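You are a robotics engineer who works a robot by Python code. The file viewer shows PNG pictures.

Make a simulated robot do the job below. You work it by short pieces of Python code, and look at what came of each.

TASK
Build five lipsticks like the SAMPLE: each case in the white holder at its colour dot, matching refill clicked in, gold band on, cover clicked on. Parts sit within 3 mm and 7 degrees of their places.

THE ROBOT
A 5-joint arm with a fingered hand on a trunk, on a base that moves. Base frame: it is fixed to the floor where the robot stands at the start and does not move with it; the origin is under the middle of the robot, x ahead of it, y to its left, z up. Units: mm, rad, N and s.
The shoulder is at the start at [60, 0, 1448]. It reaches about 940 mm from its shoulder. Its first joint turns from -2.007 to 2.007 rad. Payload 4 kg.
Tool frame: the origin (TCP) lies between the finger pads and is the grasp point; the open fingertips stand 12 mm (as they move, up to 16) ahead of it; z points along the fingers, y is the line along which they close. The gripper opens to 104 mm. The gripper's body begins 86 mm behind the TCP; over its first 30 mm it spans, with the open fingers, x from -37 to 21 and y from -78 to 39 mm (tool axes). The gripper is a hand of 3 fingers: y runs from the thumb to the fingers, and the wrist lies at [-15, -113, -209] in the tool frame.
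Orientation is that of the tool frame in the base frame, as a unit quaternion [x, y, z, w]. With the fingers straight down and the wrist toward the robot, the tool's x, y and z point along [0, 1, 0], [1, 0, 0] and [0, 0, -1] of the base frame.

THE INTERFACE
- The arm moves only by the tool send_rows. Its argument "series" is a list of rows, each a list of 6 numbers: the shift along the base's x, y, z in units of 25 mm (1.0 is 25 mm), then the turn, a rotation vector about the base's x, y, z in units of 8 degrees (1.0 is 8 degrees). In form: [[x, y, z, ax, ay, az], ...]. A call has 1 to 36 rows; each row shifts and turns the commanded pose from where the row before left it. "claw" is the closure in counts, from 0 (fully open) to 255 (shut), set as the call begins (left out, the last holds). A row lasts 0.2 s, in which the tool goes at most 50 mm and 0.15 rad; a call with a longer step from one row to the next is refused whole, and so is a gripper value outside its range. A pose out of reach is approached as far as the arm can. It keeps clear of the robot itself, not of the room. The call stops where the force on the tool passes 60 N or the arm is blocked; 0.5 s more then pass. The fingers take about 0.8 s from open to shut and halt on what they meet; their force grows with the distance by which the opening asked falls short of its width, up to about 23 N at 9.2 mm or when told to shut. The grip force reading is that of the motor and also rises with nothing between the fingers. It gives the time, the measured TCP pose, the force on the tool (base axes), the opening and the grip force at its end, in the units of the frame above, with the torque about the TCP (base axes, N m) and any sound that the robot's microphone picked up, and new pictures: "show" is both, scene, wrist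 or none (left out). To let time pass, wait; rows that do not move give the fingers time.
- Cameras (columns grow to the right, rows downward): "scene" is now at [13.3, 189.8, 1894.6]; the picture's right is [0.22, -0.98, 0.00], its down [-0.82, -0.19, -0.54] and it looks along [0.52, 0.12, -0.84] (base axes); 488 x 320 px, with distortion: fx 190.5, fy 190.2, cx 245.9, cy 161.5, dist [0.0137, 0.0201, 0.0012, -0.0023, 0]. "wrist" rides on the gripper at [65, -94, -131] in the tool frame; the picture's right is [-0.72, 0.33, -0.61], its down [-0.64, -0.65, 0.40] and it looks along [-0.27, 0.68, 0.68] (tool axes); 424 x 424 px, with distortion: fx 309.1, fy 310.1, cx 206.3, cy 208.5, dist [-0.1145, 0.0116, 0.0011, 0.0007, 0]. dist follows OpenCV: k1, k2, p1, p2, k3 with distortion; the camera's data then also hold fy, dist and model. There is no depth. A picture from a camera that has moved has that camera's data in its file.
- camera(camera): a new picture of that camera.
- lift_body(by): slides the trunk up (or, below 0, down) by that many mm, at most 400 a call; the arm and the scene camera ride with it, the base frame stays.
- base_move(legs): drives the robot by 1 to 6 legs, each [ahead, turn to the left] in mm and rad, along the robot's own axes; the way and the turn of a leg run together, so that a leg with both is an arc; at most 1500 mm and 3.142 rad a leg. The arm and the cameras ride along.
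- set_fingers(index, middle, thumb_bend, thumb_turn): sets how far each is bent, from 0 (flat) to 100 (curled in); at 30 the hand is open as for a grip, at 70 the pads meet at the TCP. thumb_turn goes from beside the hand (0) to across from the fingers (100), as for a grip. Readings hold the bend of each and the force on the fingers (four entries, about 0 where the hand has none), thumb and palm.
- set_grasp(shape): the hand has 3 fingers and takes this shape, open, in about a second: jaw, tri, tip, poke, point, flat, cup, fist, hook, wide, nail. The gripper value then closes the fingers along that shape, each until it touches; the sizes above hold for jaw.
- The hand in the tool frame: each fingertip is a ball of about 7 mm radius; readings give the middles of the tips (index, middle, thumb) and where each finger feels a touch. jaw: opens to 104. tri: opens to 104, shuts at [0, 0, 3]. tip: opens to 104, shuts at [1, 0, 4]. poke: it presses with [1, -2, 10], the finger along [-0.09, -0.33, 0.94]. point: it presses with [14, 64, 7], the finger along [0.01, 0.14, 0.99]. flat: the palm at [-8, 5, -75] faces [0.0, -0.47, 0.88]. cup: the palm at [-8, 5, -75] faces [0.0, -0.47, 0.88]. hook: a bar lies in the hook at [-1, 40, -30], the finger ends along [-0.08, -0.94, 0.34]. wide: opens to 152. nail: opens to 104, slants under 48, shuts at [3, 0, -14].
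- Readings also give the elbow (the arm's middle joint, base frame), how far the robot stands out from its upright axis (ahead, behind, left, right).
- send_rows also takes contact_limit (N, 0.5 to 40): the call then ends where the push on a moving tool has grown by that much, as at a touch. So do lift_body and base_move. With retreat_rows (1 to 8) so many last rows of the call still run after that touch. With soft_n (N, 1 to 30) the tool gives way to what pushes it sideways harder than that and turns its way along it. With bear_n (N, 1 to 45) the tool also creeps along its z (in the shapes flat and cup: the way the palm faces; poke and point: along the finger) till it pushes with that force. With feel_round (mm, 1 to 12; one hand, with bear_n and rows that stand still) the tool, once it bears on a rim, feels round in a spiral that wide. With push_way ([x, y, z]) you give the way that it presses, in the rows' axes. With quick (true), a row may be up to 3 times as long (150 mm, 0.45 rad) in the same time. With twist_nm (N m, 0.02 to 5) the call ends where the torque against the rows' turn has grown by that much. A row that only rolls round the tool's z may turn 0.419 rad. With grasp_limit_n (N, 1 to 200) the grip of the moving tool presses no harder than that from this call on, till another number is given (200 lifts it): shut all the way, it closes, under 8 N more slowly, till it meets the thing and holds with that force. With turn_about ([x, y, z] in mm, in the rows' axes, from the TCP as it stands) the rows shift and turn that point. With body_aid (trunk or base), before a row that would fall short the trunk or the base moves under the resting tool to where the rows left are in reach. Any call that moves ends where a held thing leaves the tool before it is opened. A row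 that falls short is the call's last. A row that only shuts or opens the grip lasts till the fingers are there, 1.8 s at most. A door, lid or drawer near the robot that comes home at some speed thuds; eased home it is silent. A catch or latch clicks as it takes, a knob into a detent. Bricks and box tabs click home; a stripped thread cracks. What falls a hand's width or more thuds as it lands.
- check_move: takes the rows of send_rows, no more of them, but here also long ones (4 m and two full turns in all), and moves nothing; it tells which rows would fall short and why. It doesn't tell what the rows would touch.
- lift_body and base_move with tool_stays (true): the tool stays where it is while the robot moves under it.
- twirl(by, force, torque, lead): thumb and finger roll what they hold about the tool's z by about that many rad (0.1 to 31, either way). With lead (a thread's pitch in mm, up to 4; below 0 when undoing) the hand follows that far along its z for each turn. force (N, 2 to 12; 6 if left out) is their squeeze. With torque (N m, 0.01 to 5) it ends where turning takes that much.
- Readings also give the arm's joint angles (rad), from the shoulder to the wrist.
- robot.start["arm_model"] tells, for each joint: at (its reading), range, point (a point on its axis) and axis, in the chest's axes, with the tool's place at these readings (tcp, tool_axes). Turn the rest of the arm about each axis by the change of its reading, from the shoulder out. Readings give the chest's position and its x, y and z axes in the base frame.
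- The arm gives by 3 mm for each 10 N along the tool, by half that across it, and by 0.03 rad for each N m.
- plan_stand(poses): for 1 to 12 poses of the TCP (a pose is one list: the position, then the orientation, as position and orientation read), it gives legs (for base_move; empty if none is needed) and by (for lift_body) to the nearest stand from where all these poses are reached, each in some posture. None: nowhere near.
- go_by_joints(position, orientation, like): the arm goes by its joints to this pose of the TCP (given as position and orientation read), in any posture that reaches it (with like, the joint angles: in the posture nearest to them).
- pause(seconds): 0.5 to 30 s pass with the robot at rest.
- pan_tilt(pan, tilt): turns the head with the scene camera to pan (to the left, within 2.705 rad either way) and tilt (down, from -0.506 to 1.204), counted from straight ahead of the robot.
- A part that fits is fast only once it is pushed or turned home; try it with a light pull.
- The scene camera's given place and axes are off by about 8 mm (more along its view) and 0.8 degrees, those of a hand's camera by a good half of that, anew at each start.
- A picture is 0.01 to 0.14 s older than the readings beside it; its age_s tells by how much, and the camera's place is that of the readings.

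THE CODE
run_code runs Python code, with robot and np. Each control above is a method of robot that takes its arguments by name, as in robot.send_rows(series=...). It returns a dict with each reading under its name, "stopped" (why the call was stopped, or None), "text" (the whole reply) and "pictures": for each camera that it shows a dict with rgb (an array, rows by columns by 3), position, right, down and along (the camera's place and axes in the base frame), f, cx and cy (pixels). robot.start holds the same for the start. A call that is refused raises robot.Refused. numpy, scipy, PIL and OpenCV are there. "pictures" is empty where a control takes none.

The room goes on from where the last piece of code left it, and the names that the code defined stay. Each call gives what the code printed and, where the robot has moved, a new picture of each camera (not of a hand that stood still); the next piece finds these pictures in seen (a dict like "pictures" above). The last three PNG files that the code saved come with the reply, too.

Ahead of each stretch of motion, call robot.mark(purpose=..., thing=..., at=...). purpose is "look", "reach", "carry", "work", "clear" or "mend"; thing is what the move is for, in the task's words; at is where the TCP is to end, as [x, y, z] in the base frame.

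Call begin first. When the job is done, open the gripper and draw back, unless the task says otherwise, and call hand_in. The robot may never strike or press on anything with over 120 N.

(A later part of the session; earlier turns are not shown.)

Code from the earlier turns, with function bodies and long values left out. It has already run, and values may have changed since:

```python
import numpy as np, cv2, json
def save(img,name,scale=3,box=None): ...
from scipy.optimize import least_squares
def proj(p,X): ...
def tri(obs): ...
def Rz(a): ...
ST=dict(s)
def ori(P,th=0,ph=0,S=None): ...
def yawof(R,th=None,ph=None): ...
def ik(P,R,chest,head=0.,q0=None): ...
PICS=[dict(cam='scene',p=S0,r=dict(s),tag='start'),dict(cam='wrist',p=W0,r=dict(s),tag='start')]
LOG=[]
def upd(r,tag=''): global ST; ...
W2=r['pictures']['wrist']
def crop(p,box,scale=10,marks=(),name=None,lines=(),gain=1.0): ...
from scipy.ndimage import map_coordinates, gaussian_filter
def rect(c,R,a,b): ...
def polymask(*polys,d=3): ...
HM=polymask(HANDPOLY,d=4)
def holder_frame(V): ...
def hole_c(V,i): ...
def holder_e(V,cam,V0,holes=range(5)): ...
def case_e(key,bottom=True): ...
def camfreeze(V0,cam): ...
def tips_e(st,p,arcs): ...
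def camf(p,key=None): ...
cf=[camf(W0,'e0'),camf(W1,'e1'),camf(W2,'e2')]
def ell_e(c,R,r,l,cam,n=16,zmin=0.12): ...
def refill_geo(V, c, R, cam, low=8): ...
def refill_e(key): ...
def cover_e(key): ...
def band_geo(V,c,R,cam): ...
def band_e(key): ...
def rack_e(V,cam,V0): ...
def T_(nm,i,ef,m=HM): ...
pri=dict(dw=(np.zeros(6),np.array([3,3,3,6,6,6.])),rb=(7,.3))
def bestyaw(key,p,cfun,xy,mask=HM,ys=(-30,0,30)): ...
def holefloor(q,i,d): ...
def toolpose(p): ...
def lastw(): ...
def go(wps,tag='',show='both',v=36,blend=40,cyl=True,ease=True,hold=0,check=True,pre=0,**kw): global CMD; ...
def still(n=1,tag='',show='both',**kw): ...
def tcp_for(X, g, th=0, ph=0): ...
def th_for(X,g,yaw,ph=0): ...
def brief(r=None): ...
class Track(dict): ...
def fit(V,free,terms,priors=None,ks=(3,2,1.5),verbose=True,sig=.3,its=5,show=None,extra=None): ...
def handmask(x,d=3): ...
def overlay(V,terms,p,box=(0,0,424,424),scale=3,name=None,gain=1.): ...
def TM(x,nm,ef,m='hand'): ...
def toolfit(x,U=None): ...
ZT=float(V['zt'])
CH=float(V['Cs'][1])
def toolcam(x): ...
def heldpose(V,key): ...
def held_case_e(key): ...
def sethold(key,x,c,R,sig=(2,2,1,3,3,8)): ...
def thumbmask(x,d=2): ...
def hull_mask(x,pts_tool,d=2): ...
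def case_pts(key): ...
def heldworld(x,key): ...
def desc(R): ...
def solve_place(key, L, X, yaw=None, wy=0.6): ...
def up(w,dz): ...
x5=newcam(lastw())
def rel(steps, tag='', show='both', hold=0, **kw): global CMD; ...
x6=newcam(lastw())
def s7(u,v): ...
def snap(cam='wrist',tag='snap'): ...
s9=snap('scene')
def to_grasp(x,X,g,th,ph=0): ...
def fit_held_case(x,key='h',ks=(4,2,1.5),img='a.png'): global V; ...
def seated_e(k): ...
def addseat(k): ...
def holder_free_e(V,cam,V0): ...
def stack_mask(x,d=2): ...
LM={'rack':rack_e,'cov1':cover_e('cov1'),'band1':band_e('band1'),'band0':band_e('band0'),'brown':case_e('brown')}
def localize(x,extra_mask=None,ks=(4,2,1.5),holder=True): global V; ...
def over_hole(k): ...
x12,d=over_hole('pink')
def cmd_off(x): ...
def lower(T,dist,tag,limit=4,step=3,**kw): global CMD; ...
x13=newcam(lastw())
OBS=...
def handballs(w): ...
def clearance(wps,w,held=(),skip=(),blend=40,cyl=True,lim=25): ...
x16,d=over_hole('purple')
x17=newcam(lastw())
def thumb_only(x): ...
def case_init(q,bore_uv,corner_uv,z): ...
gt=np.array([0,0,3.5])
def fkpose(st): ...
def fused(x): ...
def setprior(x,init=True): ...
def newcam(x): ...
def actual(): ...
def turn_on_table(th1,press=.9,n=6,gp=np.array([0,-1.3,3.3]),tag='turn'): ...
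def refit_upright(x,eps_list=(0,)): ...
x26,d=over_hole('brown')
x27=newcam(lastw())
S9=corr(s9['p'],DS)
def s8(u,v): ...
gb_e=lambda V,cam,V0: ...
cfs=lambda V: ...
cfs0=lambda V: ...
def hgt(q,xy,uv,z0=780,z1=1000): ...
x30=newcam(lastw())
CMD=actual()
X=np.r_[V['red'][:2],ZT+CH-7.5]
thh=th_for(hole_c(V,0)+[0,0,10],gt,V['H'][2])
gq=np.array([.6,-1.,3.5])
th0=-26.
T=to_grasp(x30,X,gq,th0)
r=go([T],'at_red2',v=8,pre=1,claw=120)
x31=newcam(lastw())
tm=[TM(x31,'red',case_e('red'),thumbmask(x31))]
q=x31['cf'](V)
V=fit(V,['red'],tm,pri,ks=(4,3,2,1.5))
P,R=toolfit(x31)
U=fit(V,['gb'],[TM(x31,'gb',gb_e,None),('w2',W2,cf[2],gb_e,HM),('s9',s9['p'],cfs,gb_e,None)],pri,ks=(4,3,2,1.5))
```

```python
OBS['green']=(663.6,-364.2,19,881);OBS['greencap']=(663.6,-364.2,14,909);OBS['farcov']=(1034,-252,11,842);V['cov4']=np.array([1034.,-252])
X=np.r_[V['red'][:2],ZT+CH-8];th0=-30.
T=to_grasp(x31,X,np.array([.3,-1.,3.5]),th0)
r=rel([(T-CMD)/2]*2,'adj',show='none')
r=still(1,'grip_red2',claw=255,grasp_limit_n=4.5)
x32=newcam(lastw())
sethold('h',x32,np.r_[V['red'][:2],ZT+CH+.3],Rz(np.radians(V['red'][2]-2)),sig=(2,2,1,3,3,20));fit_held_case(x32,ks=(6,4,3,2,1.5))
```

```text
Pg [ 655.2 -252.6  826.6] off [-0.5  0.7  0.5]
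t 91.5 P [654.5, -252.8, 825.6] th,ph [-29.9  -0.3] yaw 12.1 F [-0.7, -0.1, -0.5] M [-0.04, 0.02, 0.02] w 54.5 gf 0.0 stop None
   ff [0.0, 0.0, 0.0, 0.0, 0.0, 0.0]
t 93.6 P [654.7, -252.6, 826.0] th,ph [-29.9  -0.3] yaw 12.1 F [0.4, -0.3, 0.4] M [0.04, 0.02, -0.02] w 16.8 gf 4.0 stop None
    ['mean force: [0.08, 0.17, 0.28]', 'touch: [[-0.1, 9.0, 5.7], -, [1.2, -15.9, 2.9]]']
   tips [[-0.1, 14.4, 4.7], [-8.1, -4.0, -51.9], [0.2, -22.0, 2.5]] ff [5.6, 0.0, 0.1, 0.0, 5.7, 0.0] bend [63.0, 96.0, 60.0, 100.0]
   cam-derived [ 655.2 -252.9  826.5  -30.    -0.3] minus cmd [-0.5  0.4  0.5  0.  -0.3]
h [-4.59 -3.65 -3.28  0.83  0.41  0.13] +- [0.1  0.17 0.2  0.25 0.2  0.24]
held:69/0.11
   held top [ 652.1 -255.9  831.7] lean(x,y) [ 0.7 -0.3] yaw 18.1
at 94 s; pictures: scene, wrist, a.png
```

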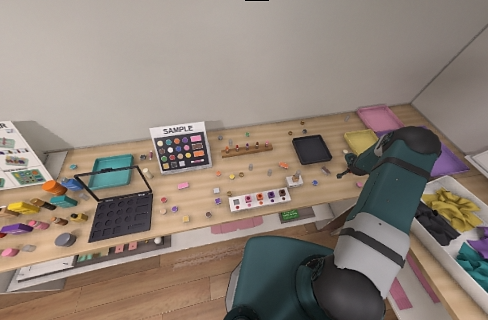

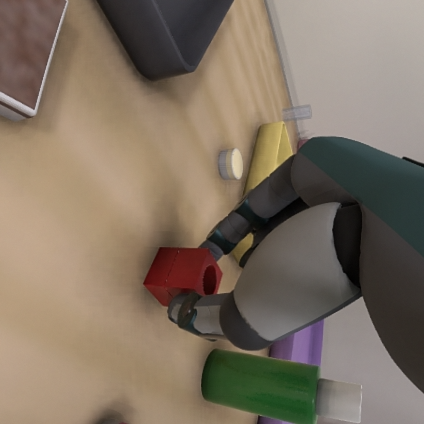

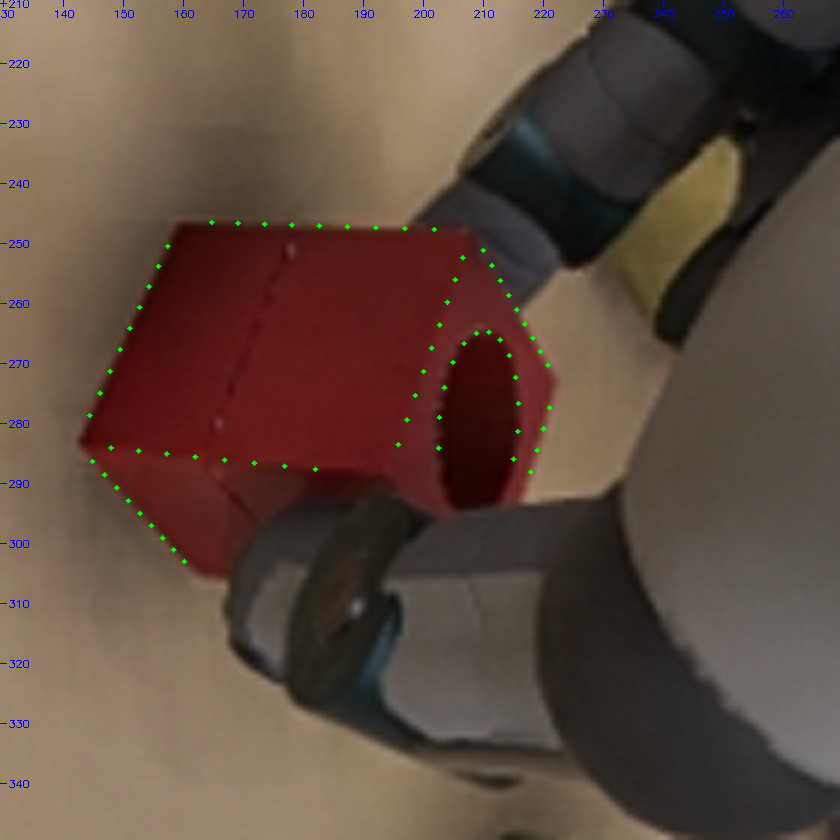

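```python
gp=np.array([0,-3.6,3.5])
Xp=CMD[:3]+ori(CMD[:3],*CMD[3:])@gp
clearance([np.r_[tcp_for(Xp,gp,20),20,0]],25,lim=60)
robot.mark(purpose='work',thing='red case',at=CMD[:3].round(1).tolist())
r=turn_on_table(19.,press=1.,n=14,gp=gp)
x33=newcam(lastw());P,R=toolfit(x33)
sethold('h',x33,P+R@gp+[0,0,8],Rz(np.radians(yawof(R)+5)),sig=(3,2,2,8,8,20));fit_held_case(x33,ks=(7,5,3,2,1.5))
```

```text
clearance {'green': 24.3, 'greencap': 29.3}
t 97.3 P [654.5, -258.1, 827.9] th,ph [19.1 -0.3] yaw -49.8 F [-0.8, 0.9, 3.2] M [0.01, 0.0, -0.03] w 13.9 gf 3.9 stop None
    ['mean force: [0.09, -0.26, 2.86]', 'touch: [[-0.4, 8.5, 5.2], -, [0.5, -15.4, 4.5]]']
   ff [6.0, 0.1, 0.0, 0.0, 6.2, 0.1]
   cam-derived [ 653.8 -258.5  827.8   19.1   -0.2] minus cmd [-0.1  0.7  2.5  0.1 -0.2]
h [-0.41 -1.12 -0.85  1.38  7.75  0.64] +- [0.18 0.25 0.36 0.28 0.23 0.37]
held:56/0.22
   held top [ 652.6 -258.1  828.4] lean(x,y) [-4.9 -6.1] yaw -44.9
at 97 s; pictures: scene, wrist, a.png
```

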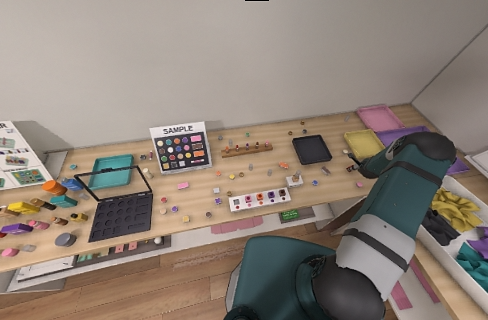

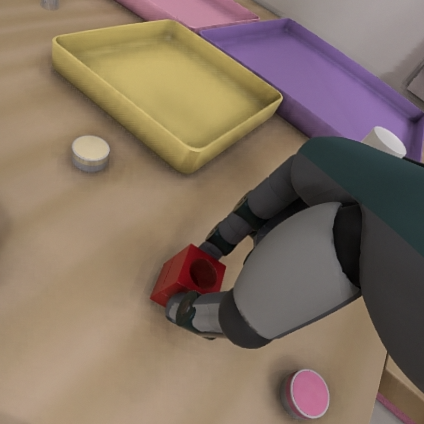

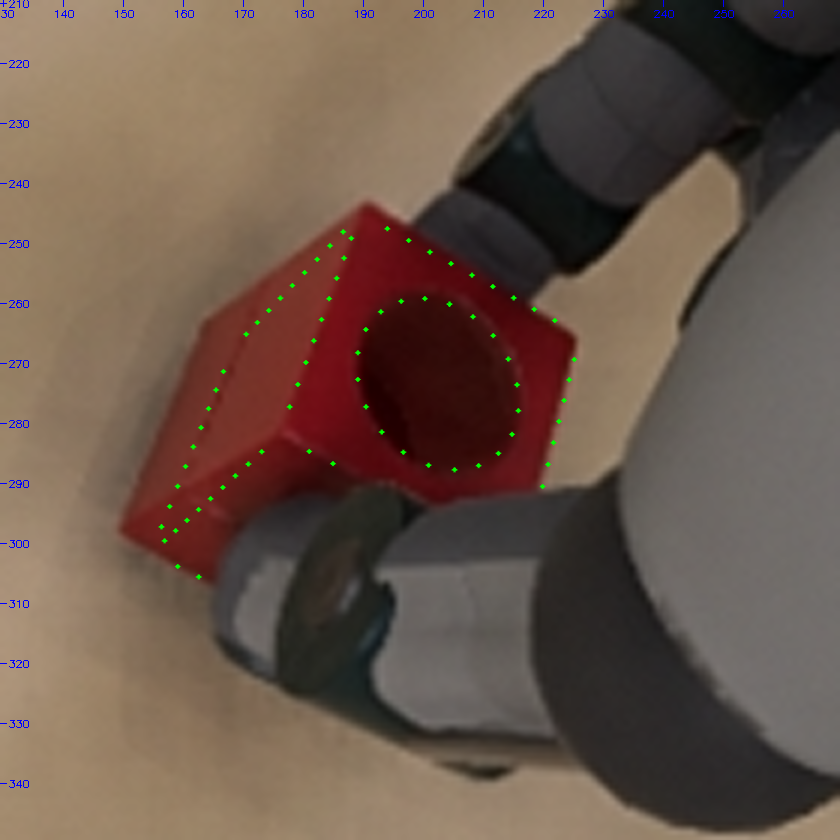

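```python
def pnp_held(x,pts):
    cam=toolcam(x)(V)
    def f(h):
        U=dict(V);U['h']=h;a,hh,rb=V['Cs'];c,R=heldpose(U,'h')
        X=[c+R@np.array([sx*a/2,sy*a/2,-sz*hh]) for (sx,sy,sz),u in pts];return (proj(cam,X)-np.array([u for _,u in pts])).ravel()
    o=least_squares(f,V['h']);V['h']=o.x;pri['h']=(o.x.copy(),np.array([2,2,2,5,5,8.]));print('pnp',o.x.round(1),np.abs(o.fun).max().round(2))
pnp_held(x33,[((1,1,0),(190.8,243.2)),((1,-1,0),(225.5,266.3)),((-1,1,0),(177.3,281.8)),((1,1,1),(163.5,263.2)),((-1,1,1),(149.5,297.8))])
fit_held_case(x33,ks=(2,1.5))
c,R=heldworld(x33,'h');print(c-R[:,2]*CH,[(p_-R[:,2]*CH)[2].round(1) for p_ in rect(c,R,24.6,24.6)])
```

```text
pnp [ 0.6 -2.7 -3.2  1.5 15.2  0.4] 0.3
h [ 1.73 -4.05 -5.04  0.9  14.39  0.76] +- [0.12 0.19 0.25 0.21 0.13 0.2 ]
held:75/0.09
   held top [ 651.2 -255.4  833.1] lean(x,y) [-10.2 -10. ] yaw -45.3
[ 656.77913925 -249.97737791  802.70890945] [np.float64(805.8), np.float64(805.8), np.float64(799.6), np.float64(799.7)]
at 97 s; pictures: a.png
```

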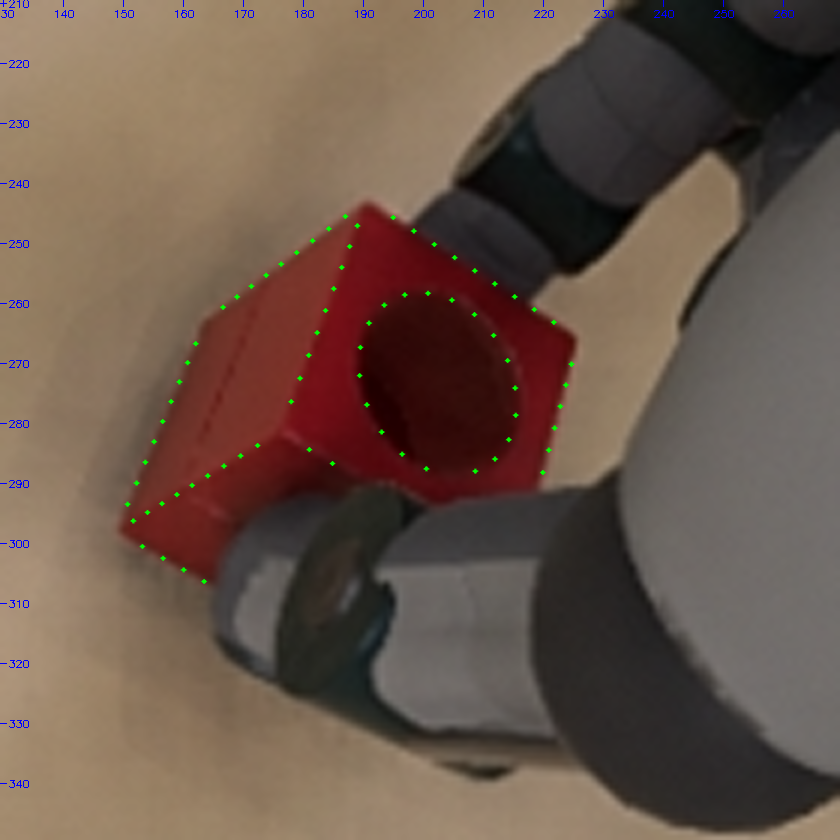

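```python
V['red']=np.array([657.,-249.8,-45.3])
X=np.r_[V['red'][:2],ZT+CH-7.5]
T=to_grasp(x33,X,np.array([0,-1.,3.5]),15.);T[2]+=1.5
robot.mark(purpose='reach',thing='red case',at=T[:3].round(1).tolist())
r=go([T],'at_red3',v=6,pre=1,claw=155)
x34=newcam(lastw())
tm=[TM(x34,'red',case_e('red'),thumbmask(x34))]
V=fit(V,['red'],tm,pri,ks=(6,4,3,2,1.5));overlay(V,tm,x34['p'],(130,210,270,350),5,'a.png')
P,R=toolfit(x34);print('in tool',R.T@(np.r_[V['red'][:2],ZT+CH-7.5]-P),yawof(R),r['fingertips'])
```

```text
Pg [ 657.1 -251.1  827.3] off [-0.1  0.7  2.5]
t 99.4 P [656.8, -251.3, 828.8] th,ph [14.9 -0.2] yaw -44.5 F [0.5, 0.5, 0.0] M [-0.02, 0.0, 0.0] w 41.6 gf 0.2 stop None
   cam-derived [ 656.7 -251.7  827.8   15.    -0.2] minus cmd [-0.5  0.2  1.5  0.  -0.2]
red [ 656.02 -249.77  -45.42] +- [0.07 0.07 0.44]
red@34:35/0.38
in tool [-0.1642167  -1.79261052  3.97916382] -44.440385092914575 [[0.6, 27.7, 3.8], [-8.4, -3.2, -47.1], [0.7, -29.1, 3.4]]
at 99 s; pictures: scene, wrist, a.png
```

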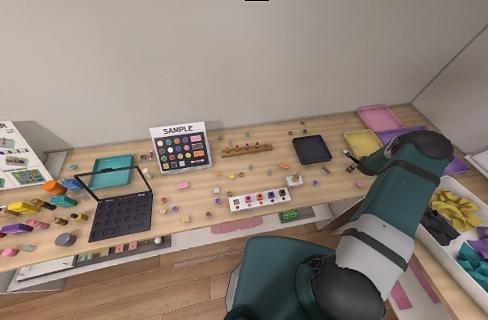

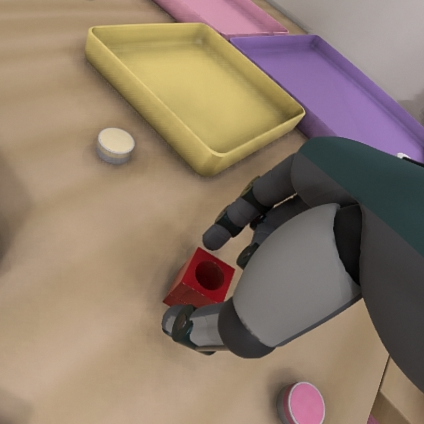

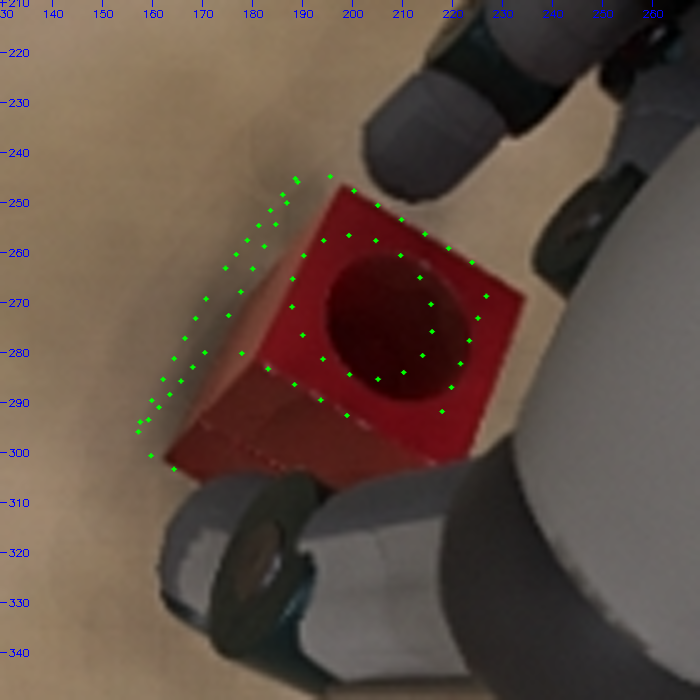

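```python
def score(V,tms):
    tot=0
    for nm,p,cfn,ef,m in tms:
        q=cfn(V);X,T=ef(V,q['position'],dict(V));uv=proj(q,X);t=proj(q,X+T*.1)-uv;t/=np.linalg.norm(t,axis=1)[:,None]+1e-12;n=np.stack([-t[:,1],t[:,0]],1)
        if '_g' not in p: p['_g']=gaussian_filter(p['rgb'].astype(float),(.8,.8,0))
        S_=lambda Q:np.stack([map_coordinates(p['_g'][...,c],[Q[:,1],Q[:,0]],order=1,mode='nearest') for c in range(3)],-1)
        g_=np.sqrt(np.linalg.norm(S_(uv+n)-S_(uv-n),axis=1))
        ii=np.clip(np.round(uv).astype(int),0,423);ok=np.ones(len(uv),bool) if m is None else m[ii[:,1],ii[:,0]]==0
        tot+=g_[ok].sum()/(ok.sum()+8)
    return tot
def coarse(key,tms,rng=7,step=1.,dims=(0,1)):
    best=(-1,None);v0=np.array(V[key],float)
    for a in np.arange(-rng,rng+.01,step):
        for b in np.arange(-rng,rng+.01,step):
            U=dict(V);v=v0.copy();v[dims[0]]+=a;v[dims[1]]+=b;U[key]=v;sc__=score(U,tms)
            if sc__>best[0]: best=(sc__,v)
    V[key]=best[1];print('   coarse',key,(best[1]-v0)[list(dims)],round(best[0],2))
coarse('red',tm)
V=fit(V,['red'],tm,pri,ks=(2,1.5))
X=np.r_[V['red'][:2],ZT+CH-7.5]
T=to_grasp(x34,X,np.array([.3,-1.,3.5]),15.)
r=rel([T-CMD],'adj',show='none')
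r=still(1,'grip_red3',claw=255,grasp_limit_n=7)
x35=newcam(lastw())
def fit_held_case(x,key='h',ks=(3,2,1.5),img='a.png',rng=4):
    global V
    ht=[('held',x['p'],toolcam(x),held_case_e(key),thumbmask(x))]
    if rng: coarse(key,ht,rng);pri[key]=(V[key].copy(),pri[key][1])
    V=fit(V,[key],ht,pri,ks=ks);c,R=heldworld(x,key);print('   held top',c.round(1),desc(R))
    if img: overlay(V,ht,x['p'],(130,210,270,350),5,img)
sethold('h',x35,np.r_[V['red'][:2],ZT+CH+.5],Rz(np.radians(V['red'][2])),sig=(2,2,1,5,5,10));fit_held_case(x35)
T=solve_place('h',CH,hole_c(V,0)+[0,0,6],V['H'][2],wy=.7)
```

```text
coarse red [-3. -3.] 5.26
red [ 652.89 -252.82  -45.93] +- [0.04 0.04 0.21]
red@34:57/0.11
   Pg [ 652.8 -254.4  827.2] off [-0.5  0.2  1.5]
t 100.1 P [653.0, -254.7, 826.8] th,ph [14.6 -0.1] yaw -44.5 F [-0.4, -0.8, -0.9] M [0.03, 0.0, 0.03] w 41.6 gf 0.1 stop None
   ff [0.0, 0.0, 0.1, 0.0, 0.0, 0.0]
t 101.8 P [653.0, -254.9, 826.7] th,ph [14.6 -0.1] yaw -44.5 F [0.0, 0.2, 0.4] M [0.01, -0.02, -0.04] w 20.6 gf 7.3 stop None
    ['mean force: [0.27, 0.0, 0.04]', 'touch: [[0.2, 11.7, 3.8], -, [-0.2, -14.5, 3.0]]']
   tips [[-0.4, 16.5, 4.0], [-8.5, -2.6, -52.9], [-0.2, -19.3, 3.2]] ff [6.9, 0.1, 0.0, 0.0, 6.8, 0.0] bend [63.0, 96.0, 61.0, 100.0]
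   cam-derived [ 652.7 -255.2  827.5   14.8   -0.1] minus cmd [-0.6 -0.7  1.7 -0.2 -0.1]
   coarse h [0. 0.] 5.14
h [ 2.75 -1.97 -4.07  0.42  0.17 -1.08] +- [0.12 0.18 0.25 0.21 0.17 0.2 ]
held:72/0.10
   held top [ 652.4 -252.7  832.1] lean(x,y) [-0.  -0.2] yaw -44.8
   plan [335.1 291.7 854.3] [14.5  0.1] lean(x,y) [-0.1  0.1] yaw 24.1
at 102 s; pictures: scene, wrist, a.png
```

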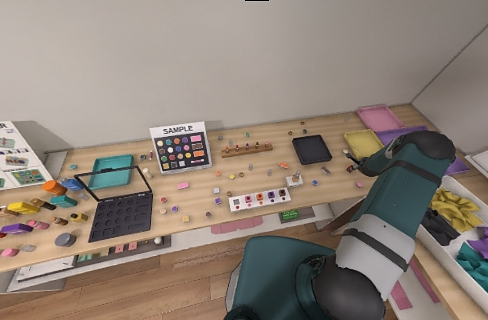

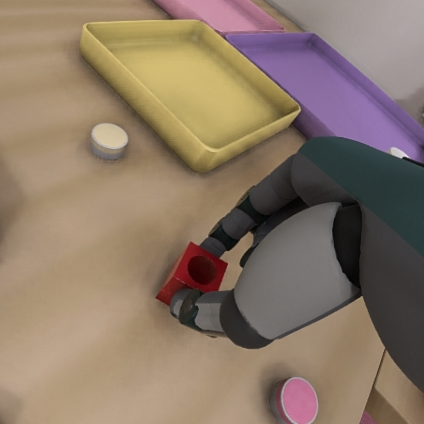

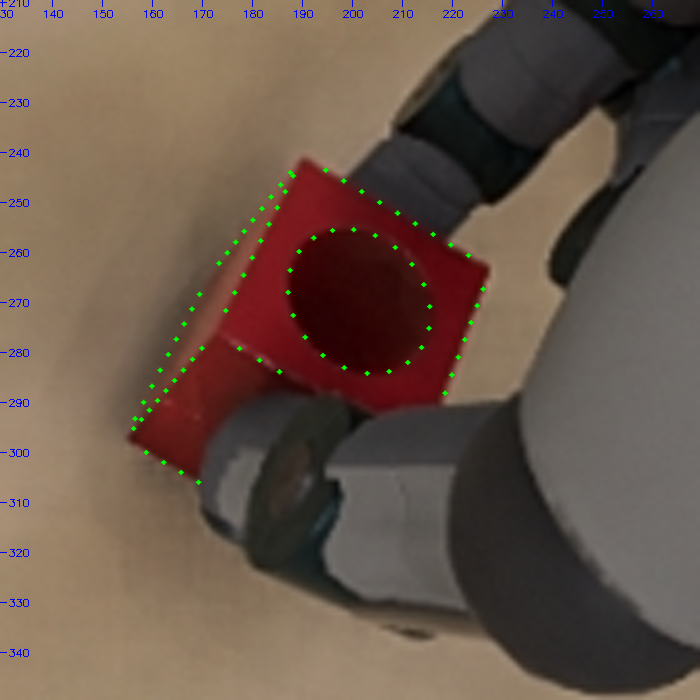

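```python
wps=[up(CMD,65)+[-15,10,0,0,0],(470,-20,955,T[3],0),(T[0]+18,T[1]-18,905,T[3],T[4]),T]
clearance(wps,25,held=[(2,-2,18,17)],blend=45)
robot.mark(purpose='carry',thing='red case',at=up(T,-20)[:3].round(1).tolist())
r=go(wps,'over_red',v=34,blend=45)
x36,d=over_hole('red')
```

```text
clearance {'sample': 19.1, 'seat_pink': 21.8}
t 106.9 P [336.6, 292.6, 854.8] th,ph [14.4 -0.1] yaw 24.3 F [-0.5, -0.5, -1.0] M [0.03, -0.03, -0.01] w 20.2 gf 6.5 stop None
    ['touch: [[0.4, 12.0, 4.2], -, [-0.4, -12.5, 2.7]]']
   cam-derived [335.3 291.7 855.7  14.4  -0.1] minus cmd [ 0.2 -0.   1.4 -0.1 -0.2]
e36 [ 0.3  -0.31  0.73  1.76 -0.42 -0.85] +- [0.13 0.11 0.09 0.38 0.47 0.36]
H@36:77/0.07 rack@36:32/0.04 band0@36:34/0.15 r_orange@36:44/0.12 r_red@36:44/0.07 r_purple@36:21/0.08 r_brown@36:13/0.06
   tool fit [336.5 292.  855.8] minus cmd [1.4 0.3 1.5]
   coarse h [0. 0.] 6.99
h [ 2.89 -1.66 -3.78  0.55 -0.21 -1.07] +- [0.12 0.18 0.24 0.21 0.13 0.18]
held:78/0.10
   held top [334.2 293.  860.1] lean(x,y) [-0.1  0.6] yaw 24.0
   bottom-hole [1.56 0.31 7.25]
at 107 s; pictures: scene, wrist, a.png
```

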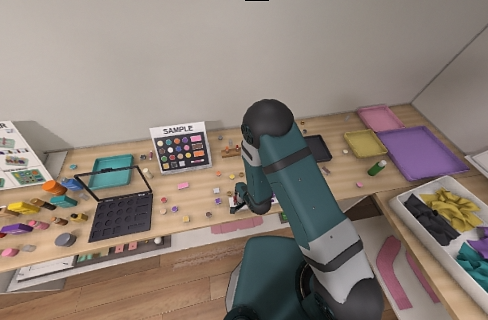

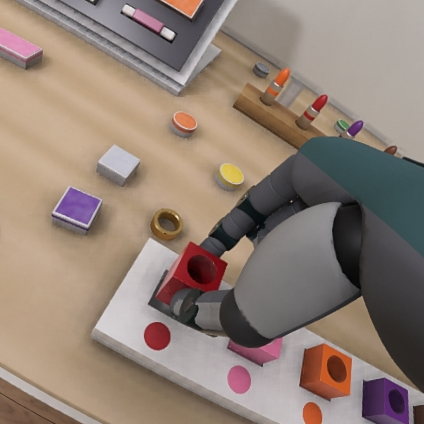

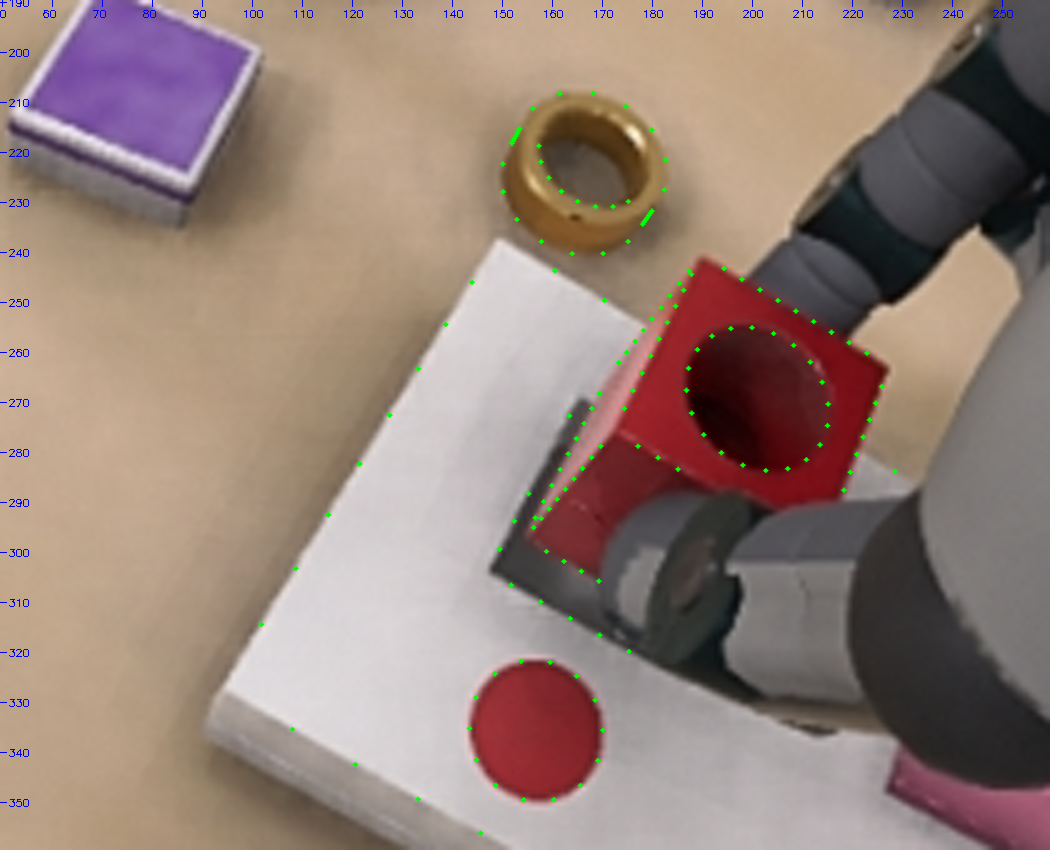

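```python
OFF=cmd_off(x36);print(OFF)
T=solve_place('h',CH,hole_c(V,0)+[0,0,4],V['H'][2],wy=.7)-OFF
r=lower(T,19,'in_red',limit=3)
x37=newcam(lastw());crop(x37['p'],(50,190,260,360),4,name='a.png')
```

```text
[ 1.35885899  0.27318423  1.49610282 -0.08954576 -0.11898466]
   plan [334.9 291.5 852.5] [14.7  0.3] lean(x,y) [-0.2  0.2] yaw 23.8
t 109.2 P [332.6, 292.4, 836.0] th,ph [14.7  0.1] yaw 24.1 F [1.3, -2.2, 1.0] M [0.04, -0.01, 0.01] w 19.8 gf 6.4 stop stopped in row 8: the force on the tool changed by as much as was asked; the commanded pose now lies on the row's line, as far along as the tool got
    ['touch: [[0.1, 12.0, 4.3], -, [-0.6, -13.5, 2.8]]', "stopped in row 8: the force on the tool changed by as much as was asked; the commanded pose now lies on the row's line, as far along as the tool got"]
   ff [7.3, 0.0, 0.0, 0.1, 6.9, 0.0]
   cam-derived [332.6 292.  835.7  14.8   0. ] minus cmd [-0.9  0.7  3.7 -0.  -0.4]
at 109 s; pictures: scene, wrist, a.png
```

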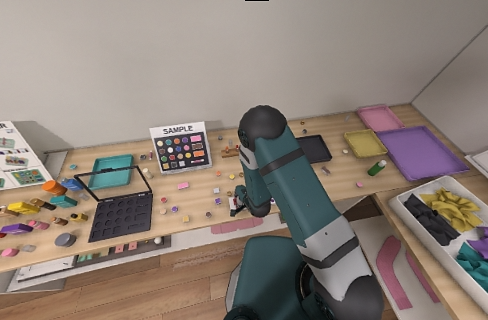

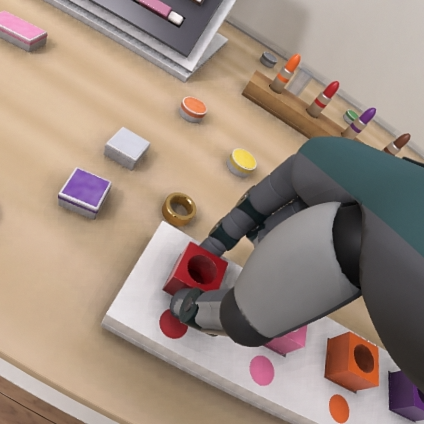

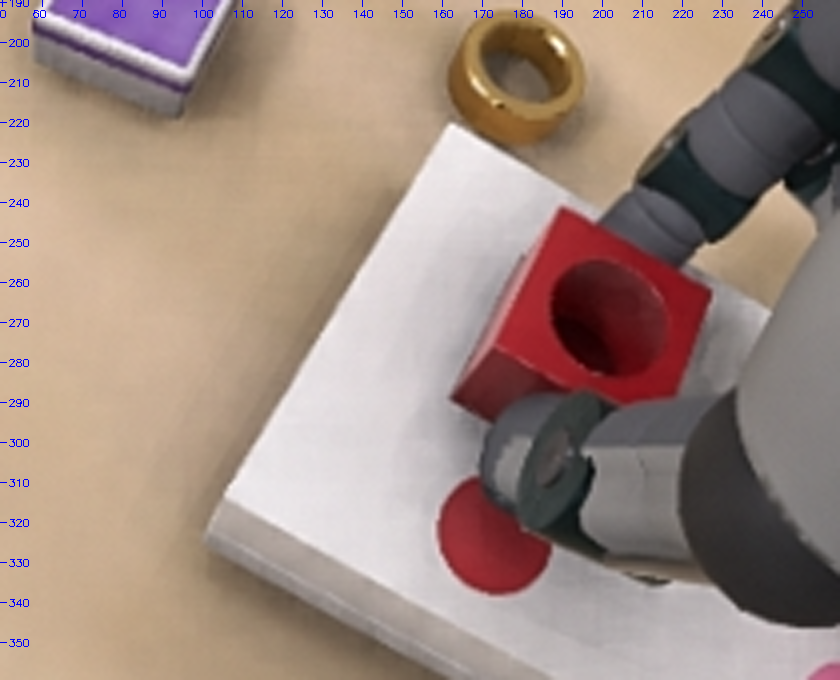

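```python
addseat('red')
wps=[up(CMD,45)+[0,0,0,-4,0],(470,320,915,0,0)]
robot.mark(purpose='reach',thing='red refill',at=[624,363,846])
r=go(wps,'to_rack',v=34,blend=30,pre=1,claw=140)
x38=newcam(lastw())
r=upd(robot.set_grasp(shape='jaw'),'jaw')
robot.mark(purpose='look',thing='fifth gold band',at=[470,320,915])
r=upd(robot.pan_tilt(pan=1.45,tilt=0.85),'pan');sL=PICS[-1]
save(sL['p']['rgb'],'a.png',3)
```

```text
t 112.0 P [467.5, 322.8, 918.4] th,ph [ 0.2 -0.5] yaw 36.5 F [1.0, 0.1, 0.0] M [-0.02, -0.02, -0.03] w 47.1 gf 0.0 stop None
   cam-derived [466.2 322.7 918.    0.1  -0.4] minus cmd [-3.8  2.7  3.   0.1 -0.4]
at 115 s; pictures: scene, wrist, a.png
```

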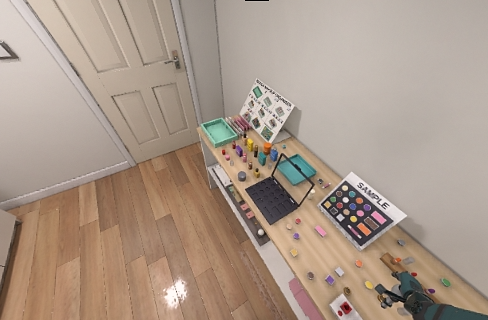

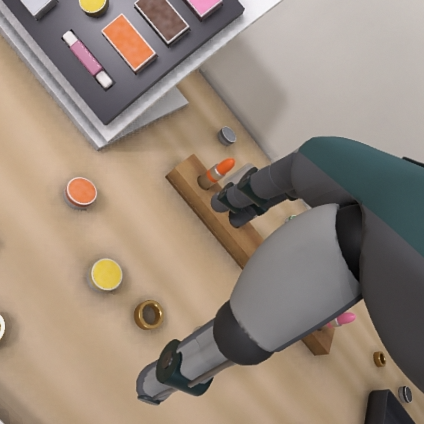

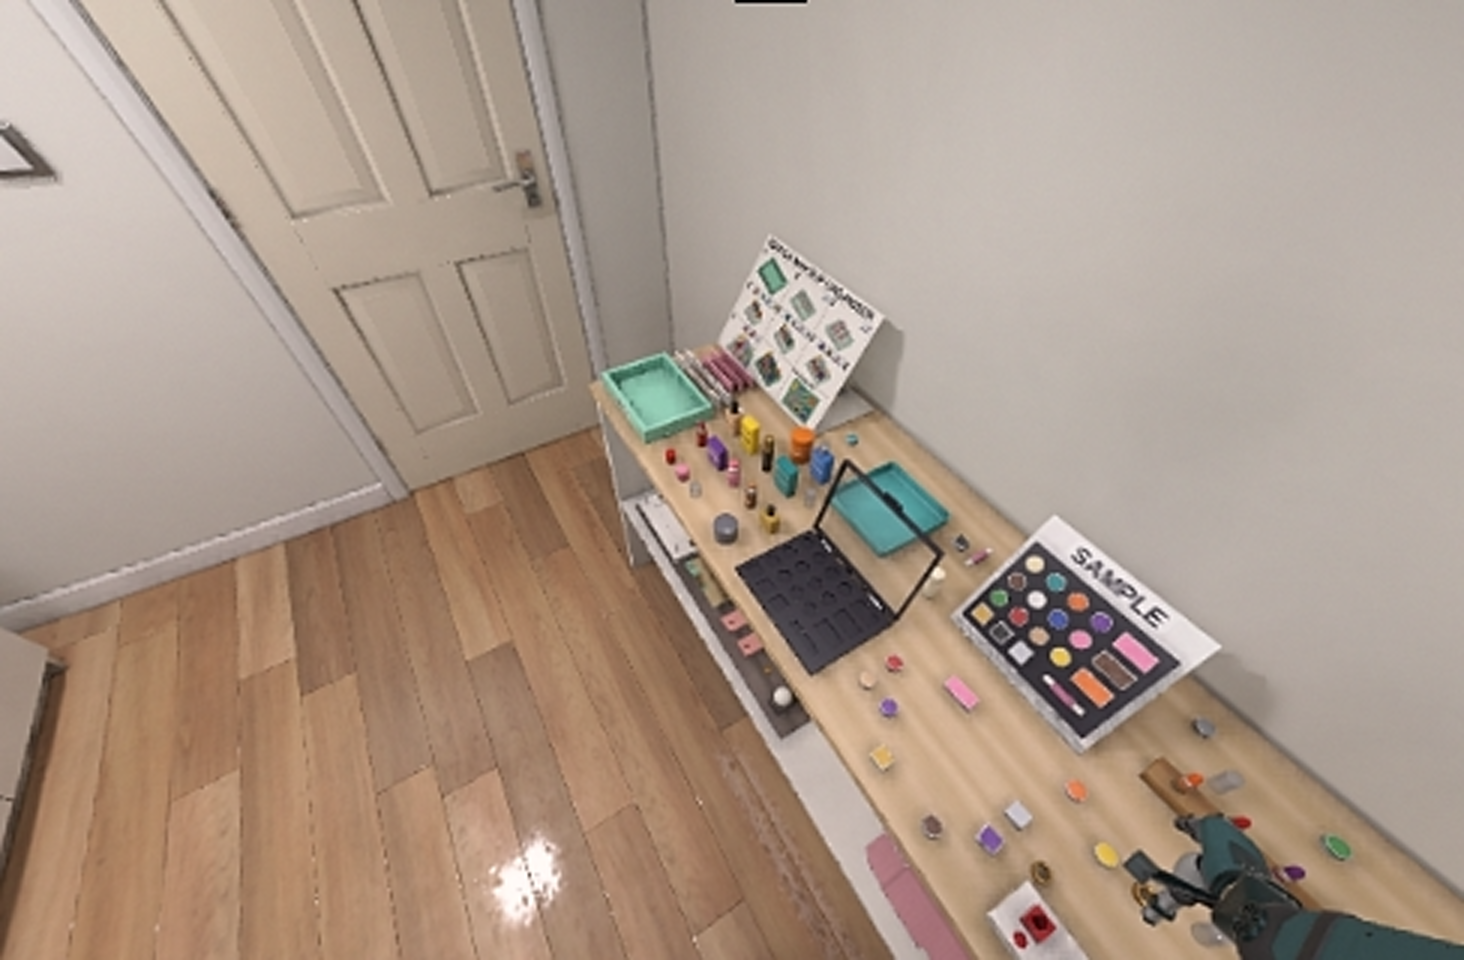

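```python
crop(sL['p'],(195,105,335,215),10,name='a.png')
for a_,b_ in((x5,x6),(x12,x13),(x16,x17),(x26,x27),(x36,x37)):
    import io,contextlib
    with contextlib.redirect_stdout(io.StringIO()):
        m=polymask([(150,240),(200,235),(235,262),(230,300),(150,305)],d=3)
        newcam(b_);setprior(b_)
        V=fit(V,[b_['ek']],[TM(b_,'H',holder_free_e,b_['m']|m|stack_mask(b_))]+[TM(b_,k,f,b_['m']|m|stack_mask(b_)) for k,f in LM.items()],pri,ks=(4,2,1.5))
    print(b_['tag'],'fit',(toolfit(b_)[0]-toolfit(a_)[0]).round(2),'fused',(fused(b_)[0]-fused(a_)[0]).round(2),'fit-fused',(toolfit(a_)[0]-fused(a_)[0]).round(1),(toolfit(b_)[0]-fused(b_)[0]).round(1))
```

```text
in_orange fit [  1.49   1.48 -20.38] fused [  2.07   1.49 -20.52] fit-fused [ 0.2  0.5 -0.3] [-0.4  0.5 -0.2]
in_pink fit [  2.24   1.03 -20.94] fused [  2.21   1.52 -20.85] fit-fused [-0.1  0.4  0. ] [-0.  -0.1 -0.1]
in_purple fit [ -0.06  -1.81 -21.11] fused [ -0.15  -2.26 -20.7 ] fit-fused [-0.4  0.1  0.4] [-0.4  0.5  0. ]
in_brown fit [  2.64  -1.13 -20.44] fused [  1.74  -0.88 -20.81] fit-fused [-1.3  0.7 -0.2] [-0.4  0.5  0.1]
in_red fit [ -3.23   0.27 -20.3 ] fused [ -2.68   0.25 -19.98] fit-fused [1.2 0.3 0.1] [ 0.6  0.3 -0.3]
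at 115 s; pictures: a.png
```

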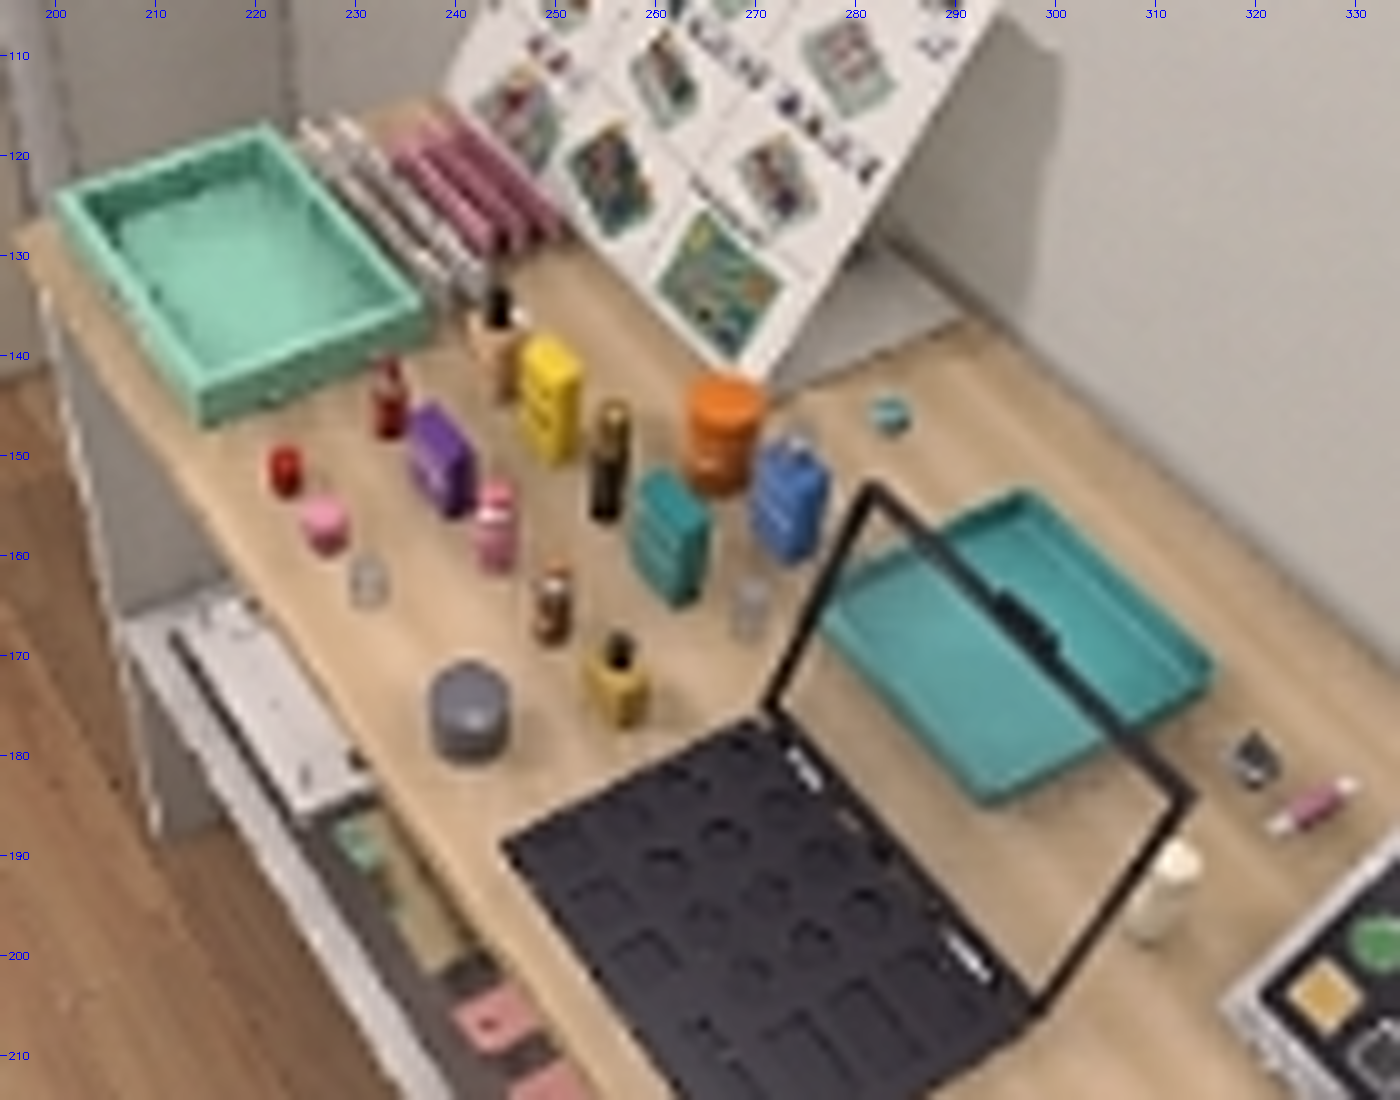

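```python
for tag,st in LOG[-5:]: print(tag,st['clock'],st['position'],st['joint angles'],fkpose(st)[0].round(1))
x39=newcam(snap());print(fused(x39)[0].round(1),fused(x38)[0].round(1),CMD)
for x in(x38,x39):
    with contextlib.redirect_stdout(io.StringIO()): localize(x,holder=False)
    print(toolfit(x)[0].round(1))
ch=np.array(ST['chest position']);print(ik(CMD[:3],ori(CMD[:3]),ch)[0].round(4))
print(robot.check_move(series=[[0.]*6])['text'],ST['fingertips'])
P,R=toolfit(x39);print([(P+R@np.array(t)).round(1) for t in ST['fingertips']])
```

```text
over_red 106.9 [336.6, 292.6, 854.8] [-0.744, 0.96, 0.0, 2.363, 0.0, -0.866, 0.405] [334.7 291.2 855.9]
in_red 109.2 [332.6, 292.4, 836.0] [-0.749, 1.033, 0.0, 2.328, 0.0, -0.909, 0.414] [332.3 291.7 835.8]
to_rack 112.0 [467.5, 322.8, 918.4] [-0.641, 0.798, 0.0, 2.051, 0.0, -0.346, 0.003] [466.  322.  917.9]
jaw 112.9 [467.3, 322.3, 918.2] [-0.639, 0.798, 0.0, 2.053, 0.0, -0.349, 0.003] [466.1 320.9 917.8]
pan 115.0 [467.3, 322.3, 918.2] [-0.639, 0.798, 0.0, 2.053, 0.0, -0.349, 0.003] [466.1 320.9 917.8]
[466.1 322.  917.8] [466.2 322.7 918. ] [470. 320. 915.   0.   0.]
[466.7 323.  917.8]
[466.9 322.3 917.8]
[-0.6332  0.8093  2.0452 -0.3587  0.0002]
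every row is in reach
fingertips at the last pose, as now bent (base frame): [[512.0, 359.0, 913.0], [523.0, 347.0, 912.0], [422.0, 286.0, 916.0]] [[6.1, 56.6, 3.3], [-11.0, 59.2, 3.7], [0.3, -58.5, 1.2]]
[array([508.7, 360.9, 914.2]), array([521. , 348.7, 913.7]), array([419.7, 287.7, 916.9])]
at 119 s; pictures: scene, wrist
```

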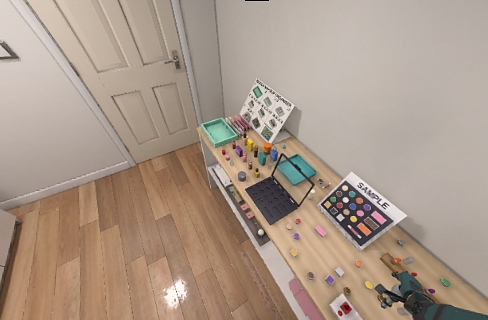

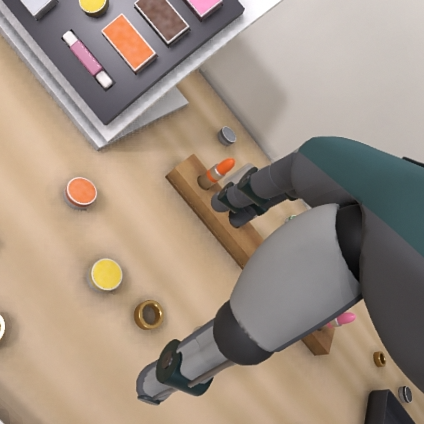

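```python
r=upd(robot.pan_tilt(pan=0.25,tilt=1.0),'pan')
CMD=np.array([469.5,320.5,916.3,0,0])
gr=np.array([-2.5,.5,3.7]);RZ=ZT+float(V['Rz'])
def pre_refill(k,via=(),claw=165,pre=0):
    Pg=tcp_for(np.r_[V['r_'+k],RZ-9],gr);T=np.r_[Pg,0,0]
    wps=list(via)+[up(T,62),up(T,28)];clearance(wps,37,skip=['r_'+k],blend=28)
    robot.mark(purpose='reach',thing=k+' refill',at=Pg.round(1).tolist())
    r=go(wps,'pre_r'+k,v=32,blend=28,claw=claw,pre=pre);x=newcam(lastw())
    LM.pop('r_'+k,None);localize(x,holder=False)
    global V
    tm=[TM(x,'r',refill_e('r_'+k),thumbmask(x))];v0=V['r_'+k].copy()
    V=fit(V,['r_'+k],tm,pri,ks=(2.5,1.5));print('   moved',(V['r_'+k]-v0).round(2));overlay(V,tm,x['p'],(130,200,270,340),5,'a.png');return x
x40=pre_refill('red')
```

```text
Traceback (most recent call last):
  File "code70", line 11
SyntaxError: name 'V' is used prior to global declaration
at 119 s; pictures: none, as the robot has not moved
```

```python
gr=np.array([-2.5,.5,3.7]);RZ=ZT+float(V['Rz'])
def pre_refill(k,via=(),claw=165,pre=0):
    global V
    Pg=tcp_for(np.r_[V['r_'+k],RZ-9],gr);T=np.r_[Pg,0,0]
    wps=list(via)+[up(T,62),up(T,28)];clearance(wps,37,skip=['r_'+k],blend=28)
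    robot.mark(purpose='reach',thing=k+' refill',at=Pg.round(1).tolist())
    r=go(wps,'pre_r'+k,v=32,blend=28,claw=claw,pre=pre);x=newcam(lastw())
    LM.pop('r_'+k,None);localize(x,holder=False)
    tm=[TM(x,'r',refill_e('r_'+k),thumbmask(x))];v0=V['r_'+k].copy()
    V=fit(V,['r_'+k],tm,pri,ks=(2.5,1.5));print('   moved',(V['r_'+k]-v0).round(2));overlay(V,tm,x['p'],(130,200,270,340),5,'a.png');return x
r=upd(robot.pan_tilt(pan=0.25,tilt=1.0),'pan')
CMD=np.array([469.5,320.5,916.3,0,0])
x40=pre_refill('red')
```

```text
clearance {}
t 125.3 P [622.2, 364.9, 874.2] th,ph [-0.  -0.3] yaw 31.7 F [-0.2, -0.2, -0.1] M [-0.03, 0.0, 0.01] w 34.7 gf 0.1 stop None
   cam-derived [621.3 364.1 874.4  -0.1  -0.2] minus cmd [-1.  -0.4  0.2 -0.1 -0.2]
e40 [-0.72 -0.49 -0.9   2.01  0.83  0.81] +- [0.17 0.16 0.13 0.82 0.73 0.4 ]
rack@40:54/0.13 r_orange@40:43/0.21 r_purple@40:2/0.67 r_brown@40:41/0.21 r_pink@40:14/0.13
   tool fit [621.3 364.6 875.1] minus cmd [-1.1  0.1  0.8]
r_red [624.1  362.71] +- [0.07 0.05]
r@40:29/0.12
   moved [-0.03  0.12]
at 125 s; pictures: scene, wrist, a.png
```

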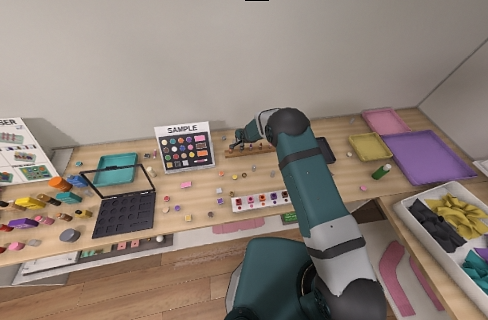

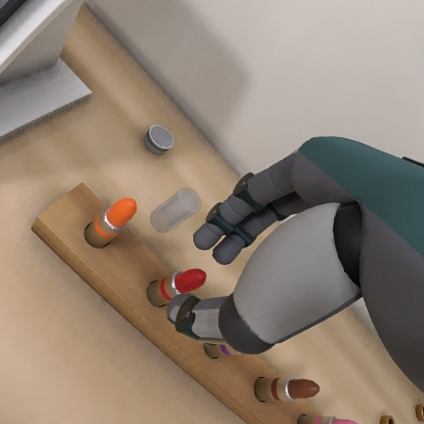

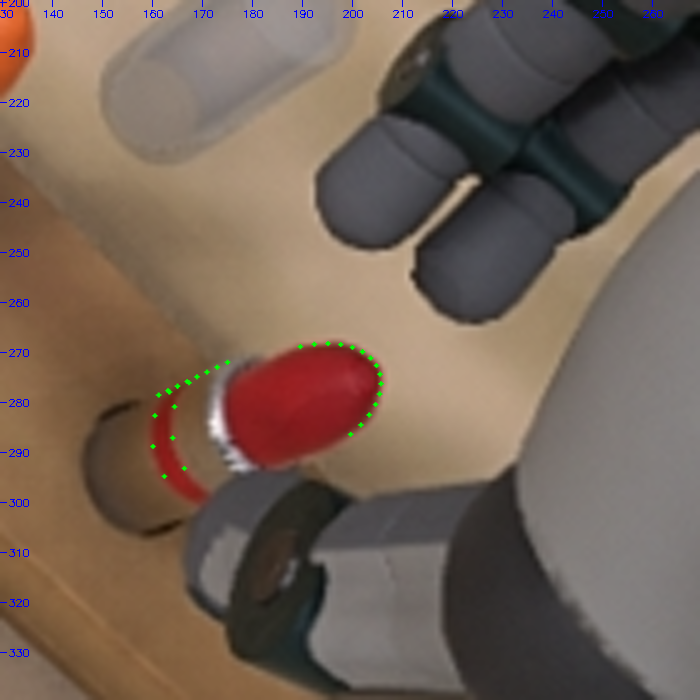

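```python
def to_grasp(x,X,g,th,ph=0,k=.5):
    Pg=tcp_for(X,g,th,ph);off=toolfit(x)[0]-CMD[:3];print('   Pg',Pg.round(1),'off',off.round(1));return np.r_[Pg-off*[k,k,1],th,ph]
T=to_grasp(x40,np.r_[V['r_red'],RZ-9],gr,0)
r=go([T],'at_rred',v=14,show='none')
r=still(1,'grip_rred',claw=255,grasp_limit_n=14)
x41=newcam(lastw());crop(x41['p'],(130,210,270,350),6,name='a.png')
robot.mark(purpose='carry',thing='red refill',at=[332,293,858])
r=rel([(0,0,4),(0,0,8),(0,0,10),(0,0,8)],'lift_rred')
x42=newcam(lastw());crop(x42['p'],(120,210,260,350),8,name='b.png')
```

```text
Pg [622.4 364.6 846.2] off [-1.1  0.1  0.8]
t 126.5 P [621.7, 365.6, 845.2] th,ph [-0.  -0.3] yaw 31.7 F [-0.1, 0.5, -0.6] M [0.0, -0.02, 0.01] w 37.2 gf 0.1 stop None
t 128.2 P [621.7, 365.7, 845.2] th,ph [-0.  -0.3] yaw 31.7 F [0.0, 0.7, -0.4] M [0.0, 0.03, 0.0] w 10.5 gf 10.0 stop None
    ['mean force: [0.07, -0.06, 0.17]', 'touch: [[1.4, 2.7, 4.0], [-9.5, 5.7, 2.4], [-2.3, -7.7, 2.1]]']
   tips [[5.5, 5.7, 3.3], [-11.1, 11.5, 3.5], [0.5, -14.1, 1.9]] ff [2.6, 1.7, 0.0, 0.0, 4.0, 0.0] bend [70.0, 67.0, 64.0, 100.0]
   cam-derived [621.4 365.5 845.9  -0.   -0.2] minus cmd [-1.5  1.   0.5 -0.  -0.2]
t 129.5 P [622.8, 364.2, 875.5] th,ph [-0.2 -0.3] yaw 31.7 F [-0.3, 0.6, -0.8] M [-0.01, 0.01, -0.01] w 6.4 gf 12.9 stop None
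    ['touch: [[2.2, 1.9, 4.3], [-8.9, 7.4, 3.3], [-1.6, -7.3, 2.6]]']
   ff [6.3, 6.9, 0.1, 0.0, 8.9, 0.1]
   cam-derived [622.2 364.3 875.1  -0.1  -0.2] minus cmd [-0.7 -0.3 -0.3 -0.1 -0.2]
at 130 s; pictures: scene, wrist, a.png, b.png
```

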